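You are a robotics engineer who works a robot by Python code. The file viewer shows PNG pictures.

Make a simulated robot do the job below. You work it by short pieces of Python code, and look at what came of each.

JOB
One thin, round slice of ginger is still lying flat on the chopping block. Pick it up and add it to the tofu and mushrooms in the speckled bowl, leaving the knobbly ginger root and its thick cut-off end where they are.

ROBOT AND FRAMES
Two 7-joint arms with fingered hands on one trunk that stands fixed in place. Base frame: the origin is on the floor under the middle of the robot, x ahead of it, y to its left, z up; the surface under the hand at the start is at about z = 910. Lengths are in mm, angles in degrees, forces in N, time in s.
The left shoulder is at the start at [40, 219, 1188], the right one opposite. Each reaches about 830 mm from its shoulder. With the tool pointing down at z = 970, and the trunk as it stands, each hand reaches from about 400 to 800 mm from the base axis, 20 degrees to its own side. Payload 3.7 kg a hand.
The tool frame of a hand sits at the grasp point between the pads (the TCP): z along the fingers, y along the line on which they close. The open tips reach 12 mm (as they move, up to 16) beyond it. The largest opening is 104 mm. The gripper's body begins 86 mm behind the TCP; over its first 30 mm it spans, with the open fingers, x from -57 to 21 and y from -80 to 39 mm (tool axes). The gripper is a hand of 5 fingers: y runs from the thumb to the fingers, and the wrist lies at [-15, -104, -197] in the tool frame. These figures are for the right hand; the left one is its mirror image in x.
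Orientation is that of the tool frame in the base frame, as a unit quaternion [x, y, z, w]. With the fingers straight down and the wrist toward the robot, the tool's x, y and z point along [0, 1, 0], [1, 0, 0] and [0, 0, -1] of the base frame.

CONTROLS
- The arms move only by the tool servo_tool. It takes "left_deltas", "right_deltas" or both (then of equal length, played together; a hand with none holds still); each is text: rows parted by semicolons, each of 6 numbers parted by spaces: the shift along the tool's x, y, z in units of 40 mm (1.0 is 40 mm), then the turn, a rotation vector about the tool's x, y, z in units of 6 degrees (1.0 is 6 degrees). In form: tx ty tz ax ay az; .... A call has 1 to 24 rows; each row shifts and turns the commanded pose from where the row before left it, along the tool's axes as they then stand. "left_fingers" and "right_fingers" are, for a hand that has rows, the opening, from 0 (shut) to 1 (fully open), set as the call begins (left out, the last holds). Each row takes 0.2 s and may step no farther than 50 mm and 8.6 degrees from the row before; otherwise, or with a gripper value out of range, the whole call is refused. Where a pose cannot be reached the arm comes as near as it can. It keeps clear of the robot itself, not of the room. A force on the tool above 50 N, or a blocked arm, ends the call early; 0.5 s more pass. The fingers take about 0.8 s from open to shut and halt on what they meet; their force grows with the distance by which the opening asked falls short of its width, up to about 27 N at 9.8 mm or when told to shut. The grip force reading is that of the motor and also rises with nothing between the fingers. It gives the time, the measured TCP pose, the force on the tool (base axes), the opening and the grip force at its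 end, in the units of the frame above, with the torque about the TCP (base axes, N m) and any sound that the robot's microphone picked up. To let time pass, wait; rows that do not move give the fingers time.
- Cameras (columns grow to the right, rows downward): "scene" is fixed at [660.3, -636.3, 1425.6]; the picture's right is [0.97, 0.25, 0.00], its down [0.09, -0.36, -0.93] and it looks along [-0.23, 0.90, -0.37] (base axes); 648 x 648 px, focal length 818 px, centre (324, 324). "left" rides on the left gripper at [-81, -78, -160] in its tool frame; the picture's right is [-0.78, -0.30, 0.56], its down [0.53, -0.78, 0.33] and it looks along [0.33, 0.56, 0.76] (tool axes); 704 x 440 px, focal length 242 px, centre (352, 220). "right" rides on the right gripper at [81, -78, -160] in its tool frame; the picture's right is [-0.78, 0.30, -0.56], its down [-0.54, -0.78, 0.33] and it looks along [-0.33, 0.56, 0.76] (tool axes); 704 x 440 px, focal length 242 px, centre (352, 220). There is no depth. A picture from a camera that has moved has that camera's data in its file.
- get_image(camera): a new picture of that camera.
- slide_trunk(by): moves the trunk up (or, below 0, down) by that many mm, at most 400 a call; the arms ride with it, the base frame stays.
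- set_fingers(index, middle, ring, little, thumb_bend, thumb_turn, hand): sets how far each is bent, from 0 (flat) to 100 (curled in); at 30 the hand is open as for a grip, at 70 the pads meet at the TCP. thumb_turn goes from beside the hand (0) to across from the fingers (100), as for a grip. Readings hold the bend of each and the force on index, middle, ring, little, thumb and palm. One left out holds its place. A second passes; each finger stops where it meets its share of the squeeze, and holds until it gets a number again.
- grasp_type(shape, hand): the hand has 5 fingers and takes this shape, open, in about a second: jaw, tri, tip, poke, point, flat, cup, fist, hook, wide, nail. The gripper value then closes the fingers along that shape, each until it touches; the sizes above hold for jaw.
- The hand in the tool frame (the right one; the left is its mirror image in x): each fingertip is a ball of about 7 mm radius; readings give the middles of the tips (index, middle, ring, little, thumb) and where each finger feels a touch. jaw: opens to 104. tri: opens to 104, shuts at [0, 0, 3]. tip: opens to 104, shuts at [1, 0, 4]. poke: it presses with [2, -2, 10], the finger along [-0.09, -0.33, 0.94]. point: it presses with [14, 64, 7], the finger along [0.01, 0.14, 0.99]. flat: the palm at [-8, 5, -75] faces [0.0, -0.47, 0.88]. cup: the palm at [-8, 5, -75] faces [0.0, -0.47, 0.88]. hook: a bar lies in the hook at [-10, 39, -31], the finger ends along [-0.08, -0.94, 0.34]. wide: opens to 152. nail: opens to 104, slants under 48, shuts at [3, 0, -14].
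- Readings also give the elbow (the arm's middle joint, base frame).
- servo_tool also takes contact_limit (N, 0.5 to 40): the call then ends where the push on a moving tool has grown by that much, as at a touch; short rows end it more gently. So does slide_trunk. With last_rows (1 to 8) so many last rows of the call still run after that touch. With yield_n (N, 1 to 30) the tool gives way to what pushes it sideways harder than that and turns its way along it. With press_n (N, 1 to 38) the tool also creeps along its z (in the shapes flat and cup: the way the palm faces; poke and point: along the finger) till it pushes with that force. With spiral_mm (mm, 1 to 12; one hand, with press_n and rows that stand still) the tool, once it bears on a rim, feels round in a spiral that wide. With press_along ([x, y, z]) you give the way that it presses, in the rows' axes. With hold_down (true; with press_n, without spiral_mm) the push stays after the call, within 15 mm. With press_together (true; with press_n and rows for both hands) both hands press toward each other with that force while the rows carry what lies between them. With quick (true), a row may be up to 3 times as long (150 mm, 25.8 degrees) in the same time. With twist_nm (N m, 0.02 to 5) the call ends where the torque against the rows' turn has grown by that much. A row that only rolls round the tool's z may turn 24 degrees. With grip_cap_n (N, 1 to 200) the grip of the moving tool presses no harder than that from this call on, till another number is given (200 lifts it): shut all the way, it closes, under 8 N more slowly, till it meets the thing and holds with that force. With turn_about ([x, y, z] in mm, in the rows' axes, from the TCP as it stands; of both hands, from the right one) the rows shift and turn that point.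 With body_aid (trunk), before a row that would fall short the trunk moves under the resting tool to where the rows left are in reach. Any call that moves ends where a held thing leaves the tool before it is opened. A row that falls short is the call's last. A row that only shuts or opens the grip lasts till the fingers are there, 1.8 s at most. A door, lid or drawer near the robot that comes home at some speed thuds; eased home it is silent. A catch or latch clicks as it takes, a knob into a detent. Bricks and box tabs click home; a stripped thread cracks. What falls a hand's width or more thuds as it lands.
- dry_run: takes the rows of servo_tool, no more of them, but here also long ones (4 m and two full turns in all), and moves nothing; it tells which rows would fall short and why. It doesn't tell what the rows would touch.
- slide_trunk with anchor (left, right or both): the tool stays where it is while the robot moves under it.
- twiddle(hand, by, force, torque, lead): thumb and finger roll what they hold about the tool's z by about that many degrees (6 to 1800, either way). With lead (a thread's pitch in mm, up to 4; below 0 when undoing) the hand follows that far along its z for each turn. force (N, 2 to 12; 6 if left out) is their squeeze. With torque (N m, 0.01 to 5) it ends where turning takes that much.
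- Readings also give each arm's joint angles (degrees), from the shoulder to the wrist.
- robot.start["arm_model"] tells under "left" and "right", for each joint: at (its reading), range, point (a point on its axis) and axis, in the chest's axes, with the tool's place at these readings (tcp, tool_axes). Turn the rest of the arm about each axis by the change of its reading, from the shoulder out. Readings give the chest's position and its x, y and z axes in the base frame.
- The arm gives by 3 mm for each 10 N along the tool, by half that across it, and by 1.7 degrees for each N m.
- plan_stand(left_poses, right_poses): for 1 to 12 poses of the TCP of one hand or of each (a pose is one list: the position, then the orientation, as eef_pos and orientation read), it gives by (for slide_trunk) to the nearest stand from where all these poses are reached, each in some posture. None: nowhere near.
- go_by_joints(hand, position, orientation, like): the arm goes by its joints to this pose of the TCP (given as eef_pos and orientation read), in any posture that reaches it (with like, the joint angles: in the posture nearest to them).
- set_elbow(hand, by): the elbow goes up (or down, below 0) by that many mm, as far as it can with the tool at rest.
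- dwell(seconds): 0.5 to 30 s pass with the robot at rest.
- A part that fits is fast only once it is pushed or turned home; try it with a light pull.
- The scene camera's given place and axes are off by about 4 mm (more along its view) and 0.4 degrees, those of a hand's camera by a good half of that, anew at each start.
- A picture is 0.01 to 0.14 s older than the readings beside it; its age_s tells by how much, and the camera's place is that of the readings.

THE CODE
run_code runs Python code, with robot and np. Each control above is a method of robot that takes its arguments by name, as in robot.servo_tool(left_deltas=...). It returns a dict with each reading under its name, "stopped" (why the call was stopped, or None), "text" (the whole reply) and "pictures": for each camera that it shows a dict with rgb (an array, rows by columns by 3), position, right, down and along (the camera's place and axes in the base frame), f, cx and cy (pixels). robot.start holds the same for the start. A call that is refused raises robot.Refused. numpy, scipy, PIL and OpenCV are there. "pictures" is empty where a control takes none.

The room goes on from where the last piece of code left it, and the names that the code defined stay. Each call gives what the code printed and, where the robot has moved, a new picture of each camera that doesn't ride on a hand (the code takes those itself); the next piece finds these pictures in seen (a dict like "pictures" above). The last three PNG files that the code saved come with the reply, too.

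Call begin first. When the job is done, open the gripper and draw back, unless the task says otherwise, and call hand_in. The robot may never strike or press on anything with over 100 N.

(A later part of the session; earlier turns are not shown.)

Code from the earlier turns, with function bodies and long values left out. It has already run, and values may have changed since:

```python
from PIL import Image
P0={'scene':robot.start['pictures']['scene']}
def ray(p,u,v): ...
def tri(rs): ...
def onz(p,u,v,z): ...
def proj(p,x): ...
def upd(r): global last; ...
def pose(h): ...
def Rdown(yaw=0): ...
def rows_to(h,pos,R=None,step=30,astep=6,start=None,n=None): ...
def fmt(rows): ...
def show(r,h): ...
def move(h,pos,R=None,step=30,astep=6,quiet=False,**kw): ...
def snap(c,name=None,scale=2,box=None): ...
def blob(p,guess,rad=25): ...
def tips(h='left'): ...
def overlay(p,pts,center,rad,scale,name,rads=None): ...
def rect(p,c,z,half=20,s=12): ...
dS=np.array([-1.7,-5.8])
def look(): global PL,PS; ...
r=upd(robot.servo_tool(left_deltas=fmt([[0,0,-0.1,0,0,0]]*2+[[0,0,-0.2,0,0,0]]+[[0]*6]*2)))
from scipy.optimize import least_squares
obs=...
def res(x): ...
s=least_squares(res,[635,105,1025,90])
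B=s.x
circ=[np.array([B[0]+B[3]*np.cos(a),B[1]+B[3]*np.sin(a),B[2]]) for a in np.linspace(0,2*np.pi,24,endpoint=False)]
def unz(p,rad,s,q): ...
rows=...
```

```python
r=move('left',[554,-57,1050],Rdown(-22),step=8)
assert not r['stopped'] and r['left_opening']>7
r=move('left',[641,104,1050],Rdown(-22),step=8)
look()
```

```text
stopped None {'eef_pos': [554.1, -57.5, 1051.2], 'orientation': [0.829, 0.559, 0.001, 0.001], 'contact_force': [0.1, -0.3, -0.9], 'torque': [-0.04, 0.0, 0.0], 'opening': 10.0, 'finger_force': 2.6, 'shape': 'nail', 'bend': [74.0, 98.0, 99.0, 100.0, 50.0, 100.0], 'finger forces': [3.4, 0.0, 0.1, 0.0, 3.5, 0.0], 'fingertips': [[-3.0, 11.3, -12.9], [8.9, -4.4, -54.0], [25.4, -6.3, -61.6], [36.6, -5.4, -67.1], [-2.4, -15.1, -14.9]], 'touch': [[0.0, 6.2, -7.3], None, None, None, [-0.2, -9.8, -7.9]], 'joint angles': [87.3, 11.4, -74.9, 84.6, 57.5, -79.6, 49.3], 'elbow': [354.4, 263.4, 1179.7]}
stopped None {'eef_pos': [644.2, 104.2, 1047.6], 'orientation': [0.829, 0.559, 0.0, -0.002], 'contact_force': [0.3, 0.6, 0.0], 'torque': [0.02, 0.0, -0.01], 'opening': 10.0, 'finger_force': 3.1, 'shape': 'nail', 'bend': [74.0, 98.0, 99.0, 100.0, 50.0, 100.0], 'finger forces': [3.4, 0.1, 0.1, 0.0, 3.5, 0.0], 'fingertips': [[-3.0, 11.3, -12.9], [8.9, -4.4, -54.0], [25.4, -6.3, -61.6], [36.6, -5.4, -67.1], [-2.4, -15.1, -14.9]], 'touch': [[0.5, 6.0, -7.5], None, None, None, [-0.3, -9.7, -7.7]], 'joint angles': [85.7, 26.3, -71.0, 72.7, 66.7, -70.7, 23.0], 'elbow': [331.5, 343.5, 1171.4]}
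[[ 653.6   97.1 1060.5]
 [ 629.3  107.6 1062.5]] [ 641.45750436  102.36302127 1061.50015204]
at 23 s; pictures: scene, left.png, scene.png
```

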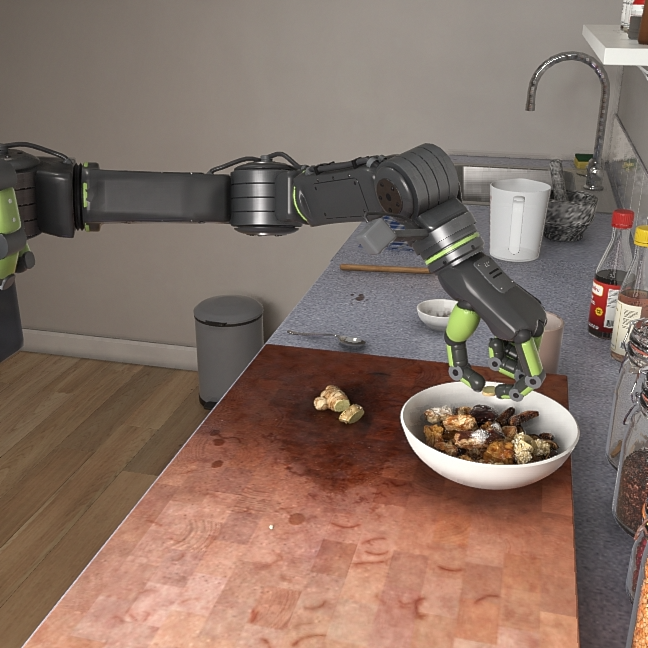

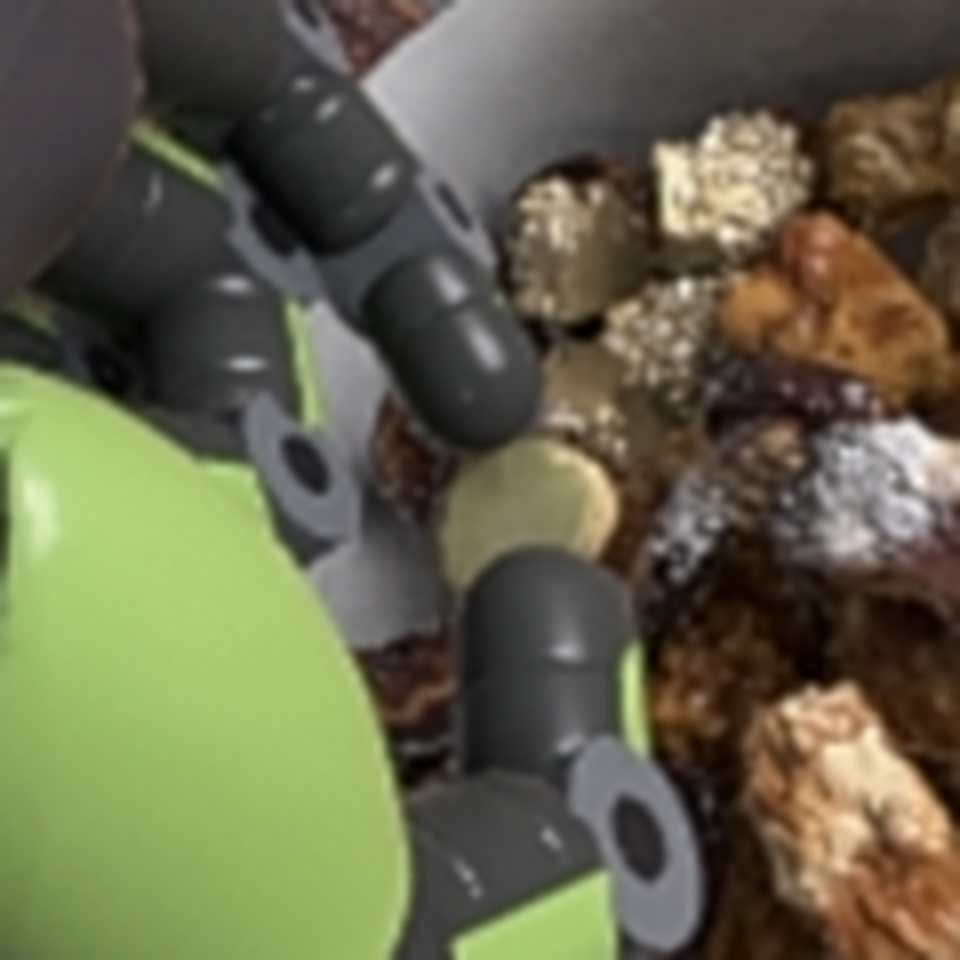

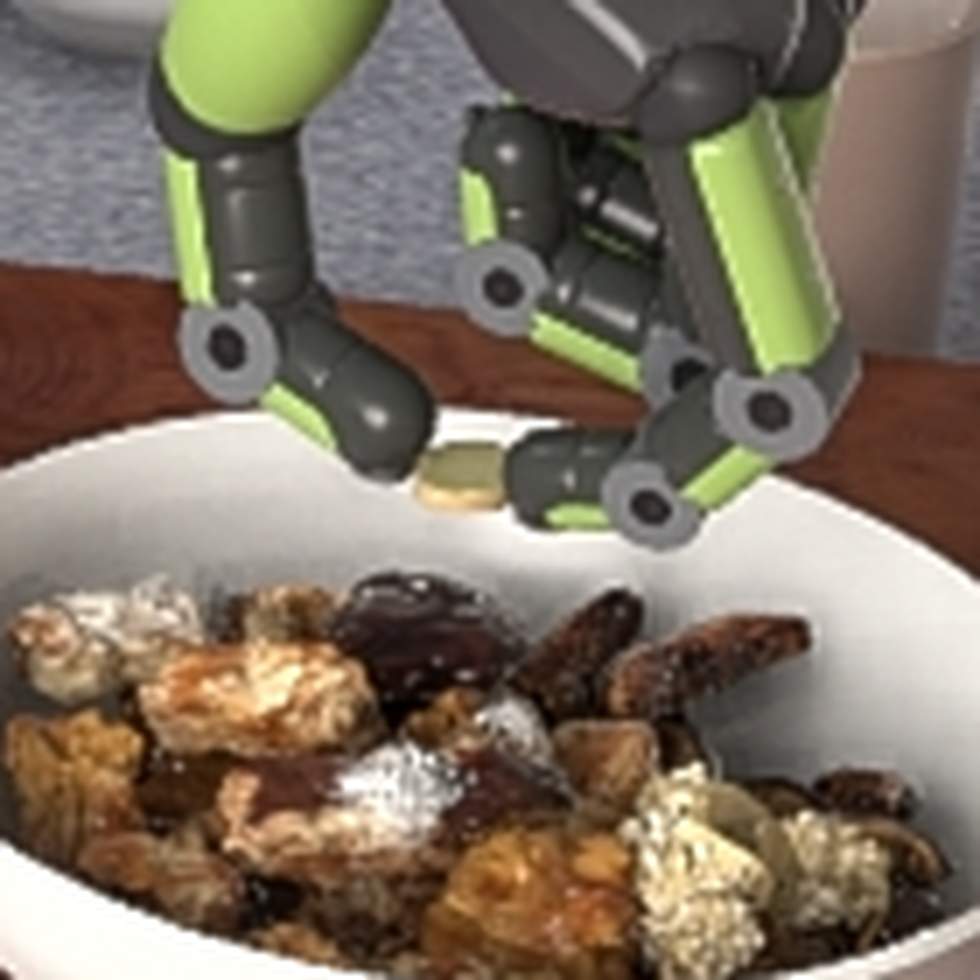

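```python
r=move('left',[640,104,1013],Rdown(-22),step=3,contact_limit=1.5)
look()
```

```text
stopped None {'eef_pos': [637.4, 103.3, 1014.6], 'orientation': [0.829, 0.559, 0.001, 0.0], 'contact_force': [0.2, -1.1, 0.1], 'torque': [0.01, 0.01, -0.01], 'opening': 10.0, 'finger_force': 2.6, 'shape': 'nail', 'bend': [74.0, 98.0, 99.0, 100.0, 50.0, 100.0], 'finger forces': [3.4, 0.0, 0.1, 0.0, 3.5, 0.0], 'fingertips': [[-3.0, 11.3, -12.9], [8.9, -4.4, -54.0], [25.4, -6.3, -61.6], [36.6, -5.4, -67.1], [-2.4, -15.1, -14.9]], 'touch': [[0.1, 6.6, -8.9], None, None, None, [-0.6, -9.7, -7.6]], 'joint angles': [82.0, 27.4, -71.8, 75.2, 64.1, -68.0, 24.8], 'elbow': [327.2, 347.0, 1155.8]}
[[ 646.7   96.3 1027.5]
 [ 622.5  106.7 1029.5]] [ 634.60336803  101.49358592 1028.49336956]
at 26 s; pictures: scene, left.png, scene.png
```

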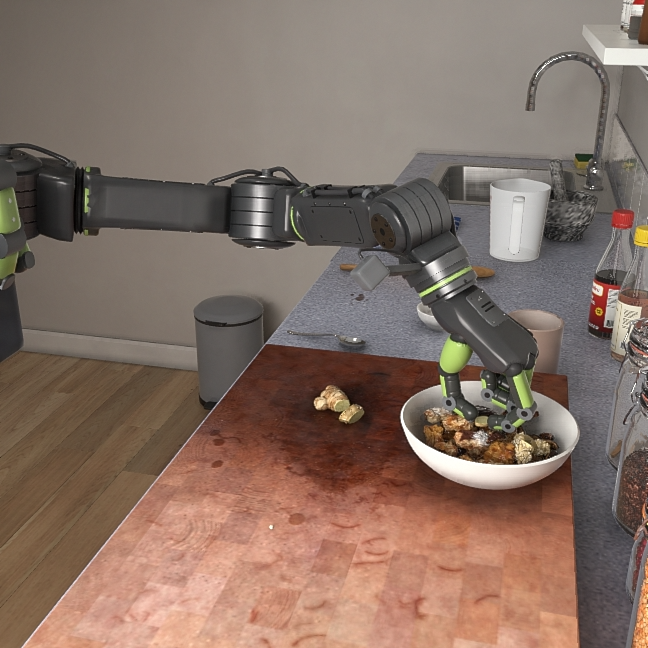

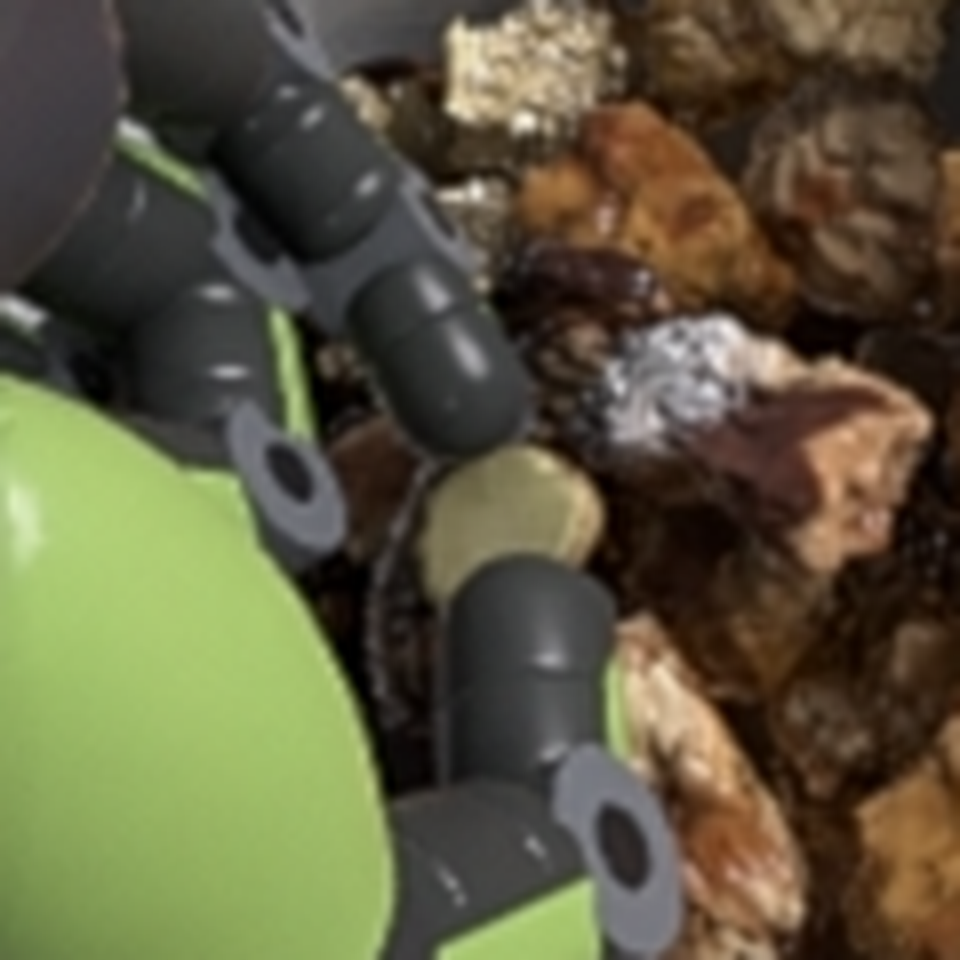

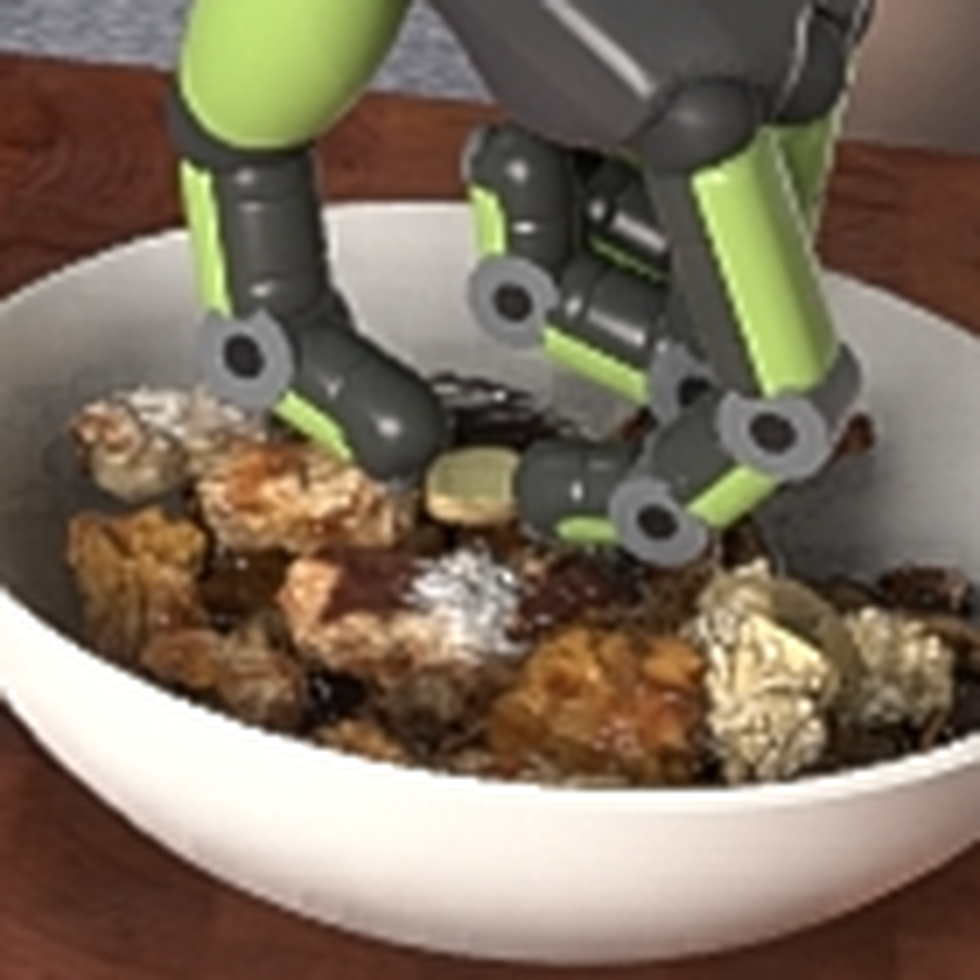

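```python
r=upd(robot.servo_tool(left_deltas=fmt([[0,0,0.0375,0,0,0]]*2),contact_limit=1.5));show(r,'left')
r=upd(robot.servo_tool(left_deltas=fmt([[0]*6]*5),left_fingers=0.28));show(r,'left')
look()
```

```text
stopped None {'eef_pos': [637.9, 102.3, 1010.3], 'orientation': [0.829, 0.559, 0.002, 0.0], 'contact_force': [0.5, 0.6, -0.4], 'torque': [-0.01, 0.01, -0.01], 'opening': 10.0, 'finger_force': 3.3, 'shape': 'nail', 'bend': [74.0, 98.0, 99.0, 100.0, 50.0, 100.0], 'finger forces': [3.6, 0.0, 0.0, 0.0, 3.4, 0.0], 'fingertips': [[-3.0, 11.3, -12.9], [8.9, -4.4, -54.0], [25.4, -6.3, -61.6], [36.6, -5.4, -67.1], [-2.4, -15.1, -14.9]], 'touch': [[-0.2, 6.9, -8.0], None, None, None, [0.2, -10.4, -8.1]], 'joint angles': [81.6, 27.4, -71.9, 75.2, 63.8, -67.7, 24.9], 'elbow': [329.7, 348.5, 1154.5]}
stopped None {'eef_pos': [637.9, 102.4, 1010.1], 'orientation': [0.829, 0.559, 0.002, 0.0], 'contact_force': [0.5, -0.2, -0.1], 'mean force': [-0.02, -0.08, -0.02], 'torque': [-0.01, -0.01, 0.03], 'opening': 29.2, 'finger_force': 0.0, 'shape': 'nail', 'bend': [70.0, 93.0, 95.0, 96.0, 50.0, 100.0], 'finger forces': [0.0, 0.0, 0.1, 0.1, 0.1, 0.0], 'fingertips': [[-1.5, 21.9, -13.3], [9.5, -3.9, -46.5], [26.2, -6.7, -55.3], [36.4, -8.9, -62.1], [-2.0, -22.9, -15.0]], 'joint angles': [81.6, 27.4, -71.9, 75.2, 63.8, -67.7, 24.9], 'elbow': [329.7, 348.5, 1154.5]}
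[[ 657.6   92.8 1023.4]
 [ 615.9  109.1 1025. ]] [ 636.73352499  100.93340225 1024.24296387]
at 29 s; pictures: scene, left.png, scene.png
```

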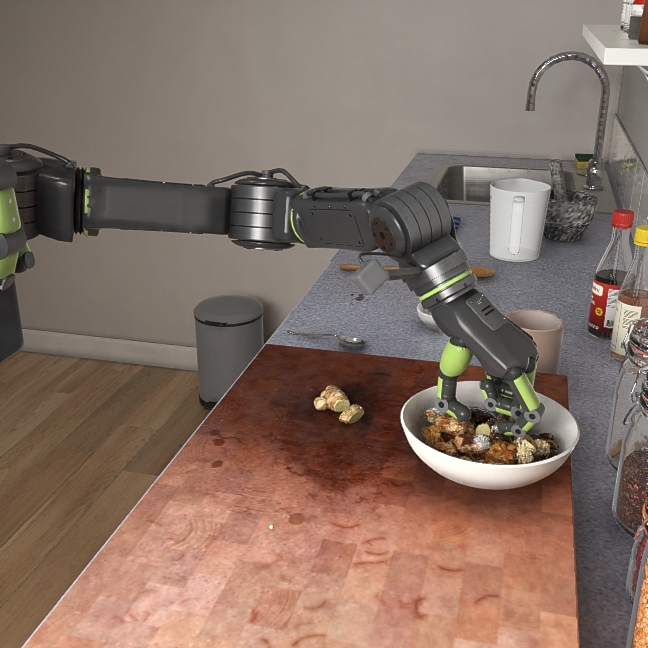

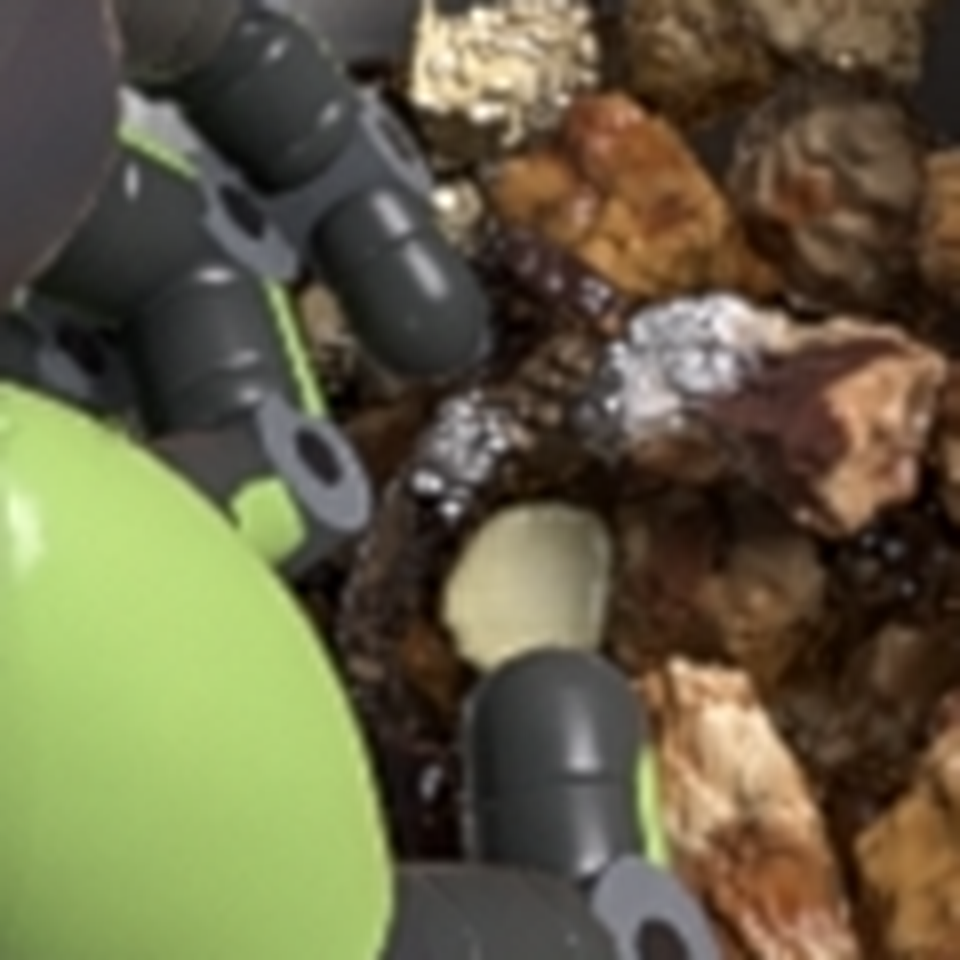

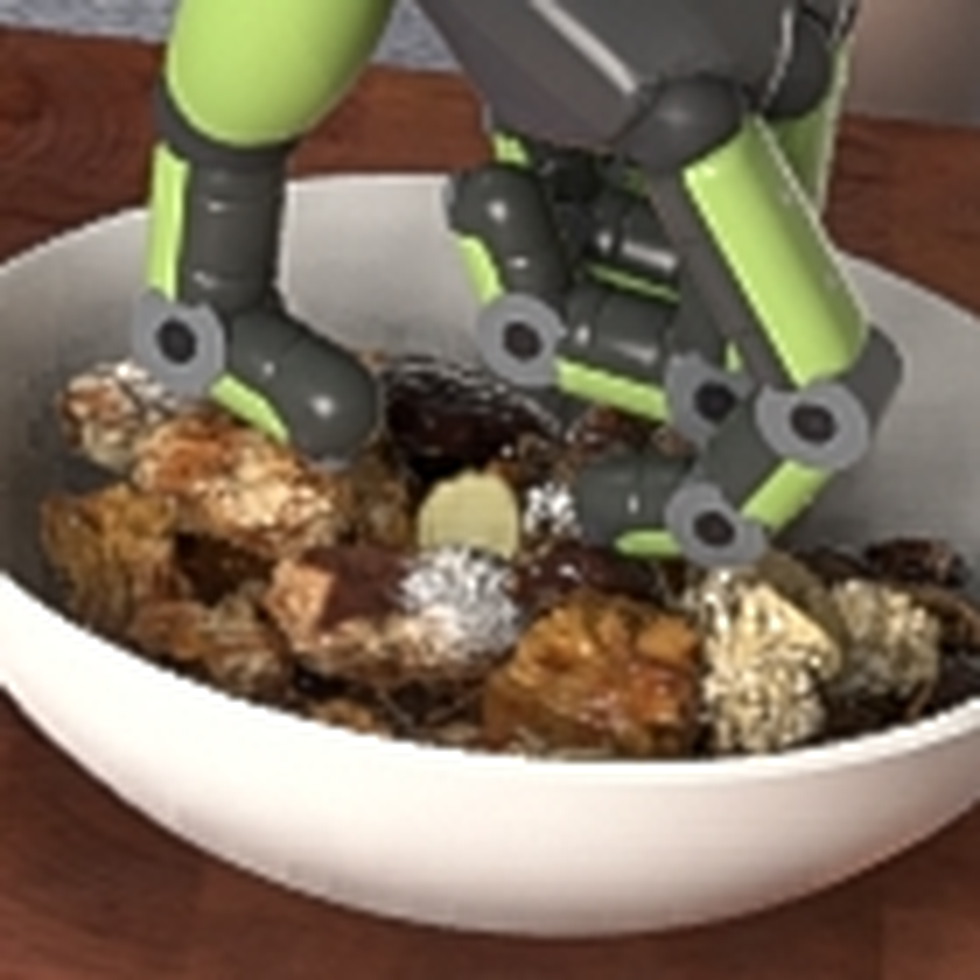

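```python
p,_=pose('left')
r=move('left',[p[0],p[1],1110],None,step=10,quiet=True);print(r['stopped'])
r=move('left',[510,210,1210],Rdown(0),step=25,left_fingers=1.0)
r=upd(robot.dwell(seconds=2))
PL=snap('left')
PS=snap('scene',scale=4,box=(290,360,600,580))
```

```text
None
stopped None {'eef_pos': [510.7, 211.3, 1209.0], 'orientation': [0.708, 0.706, -0.003, 0.001], 'contact_force': [-0.7, 0.1, 0.0], 'torque': [-0.01, 0.01, 0.0], 'opening': 97.5, 'finger_force': 0.0, 'shape': 'nail', 'bend': [31.0, 93.0, 95.0, 96.0, 30.0, 97.0], 'finger forces': [0.0, 0.0, 0.1, 0.1, 0.0, 0.0], 'fingertips': [[0.4, 57.4, 1.5], [9.5, -3.9, -46.5], [26.2, -6.7, -55.3], [36.4, -8.9, -62.1], [0.1, -59.8, 2.2]], 'joint angles': [102.1, 45.4, -63.6, 99.3, 74.2, -100.1, 48.6], 'elbow': [268.6, 434.7, 1245.8]}
at 37 s; pictures: scene, left.png, scene.png
```

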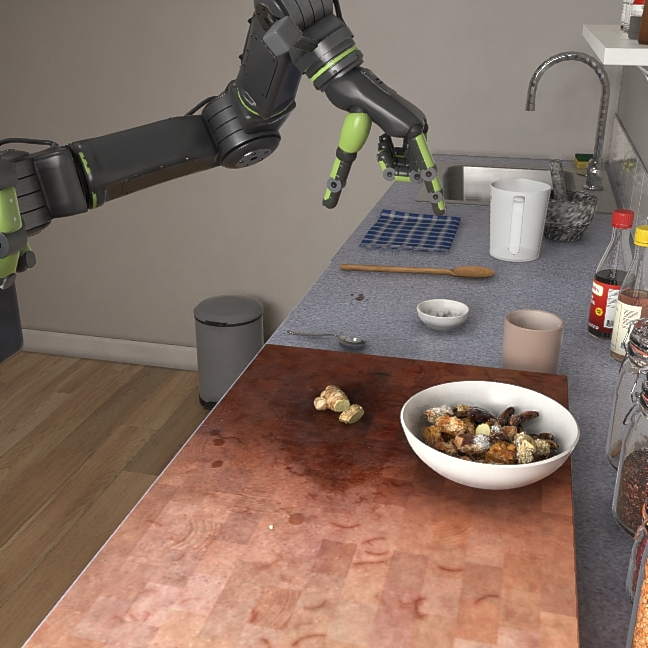

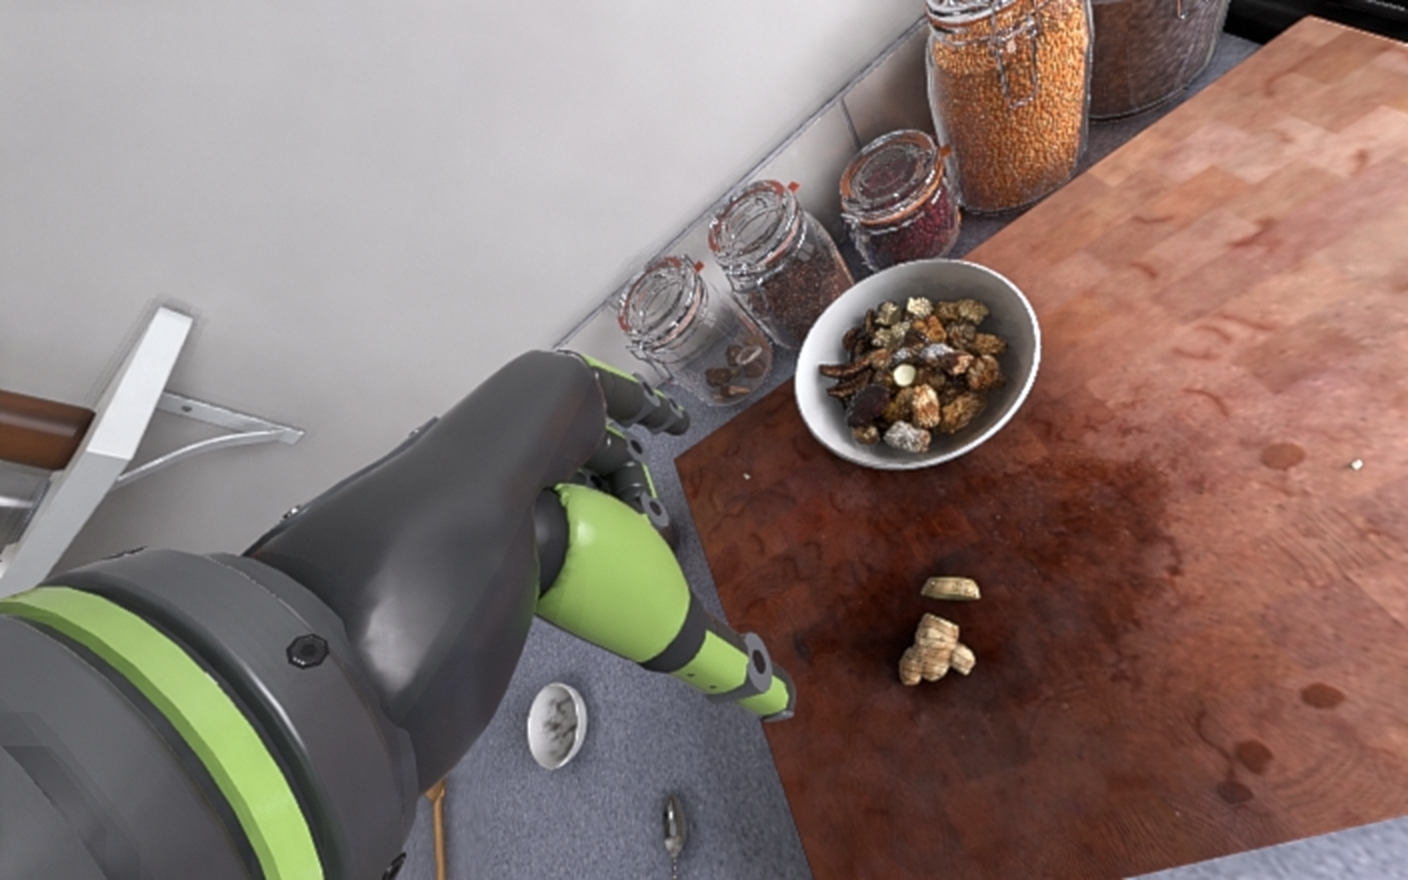

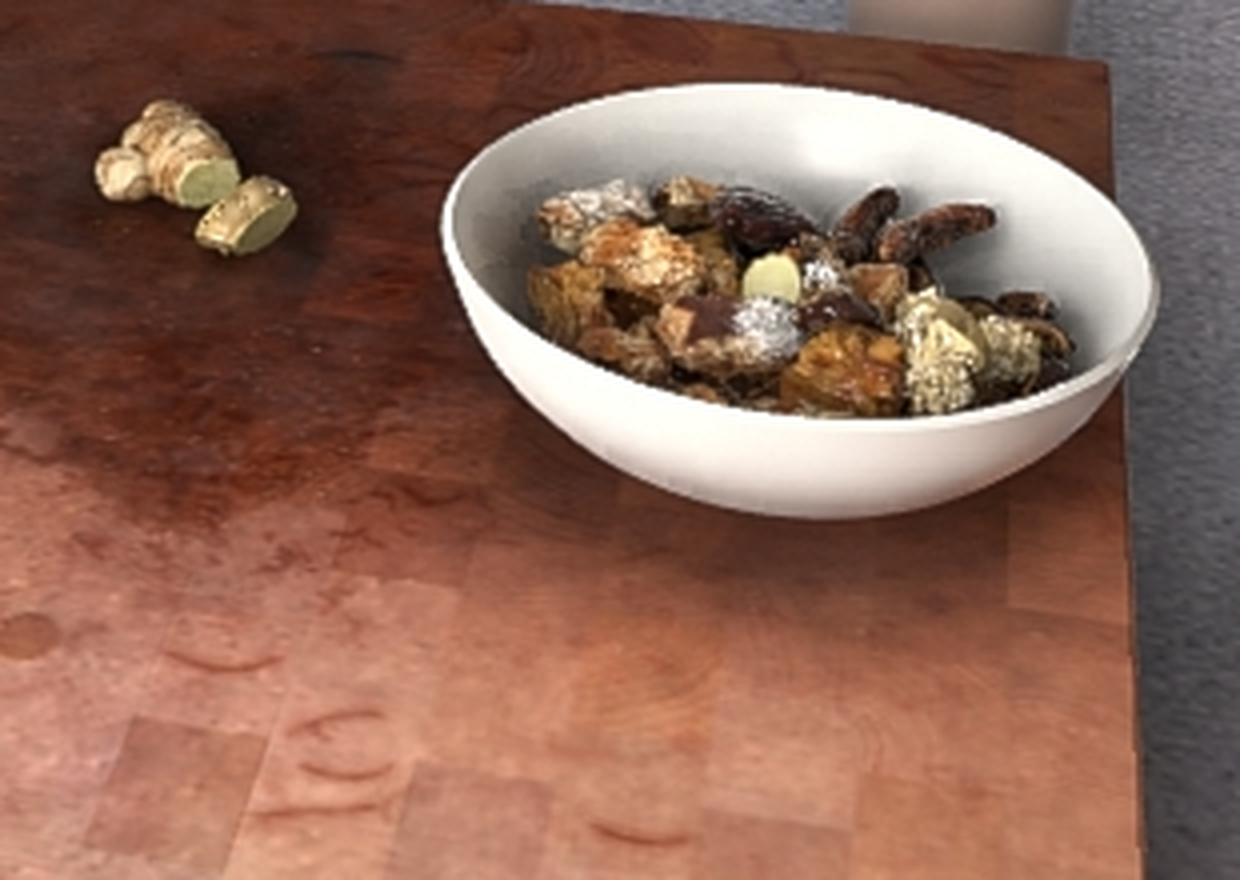

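Request:
hand_in()

```text
Handed in.
```

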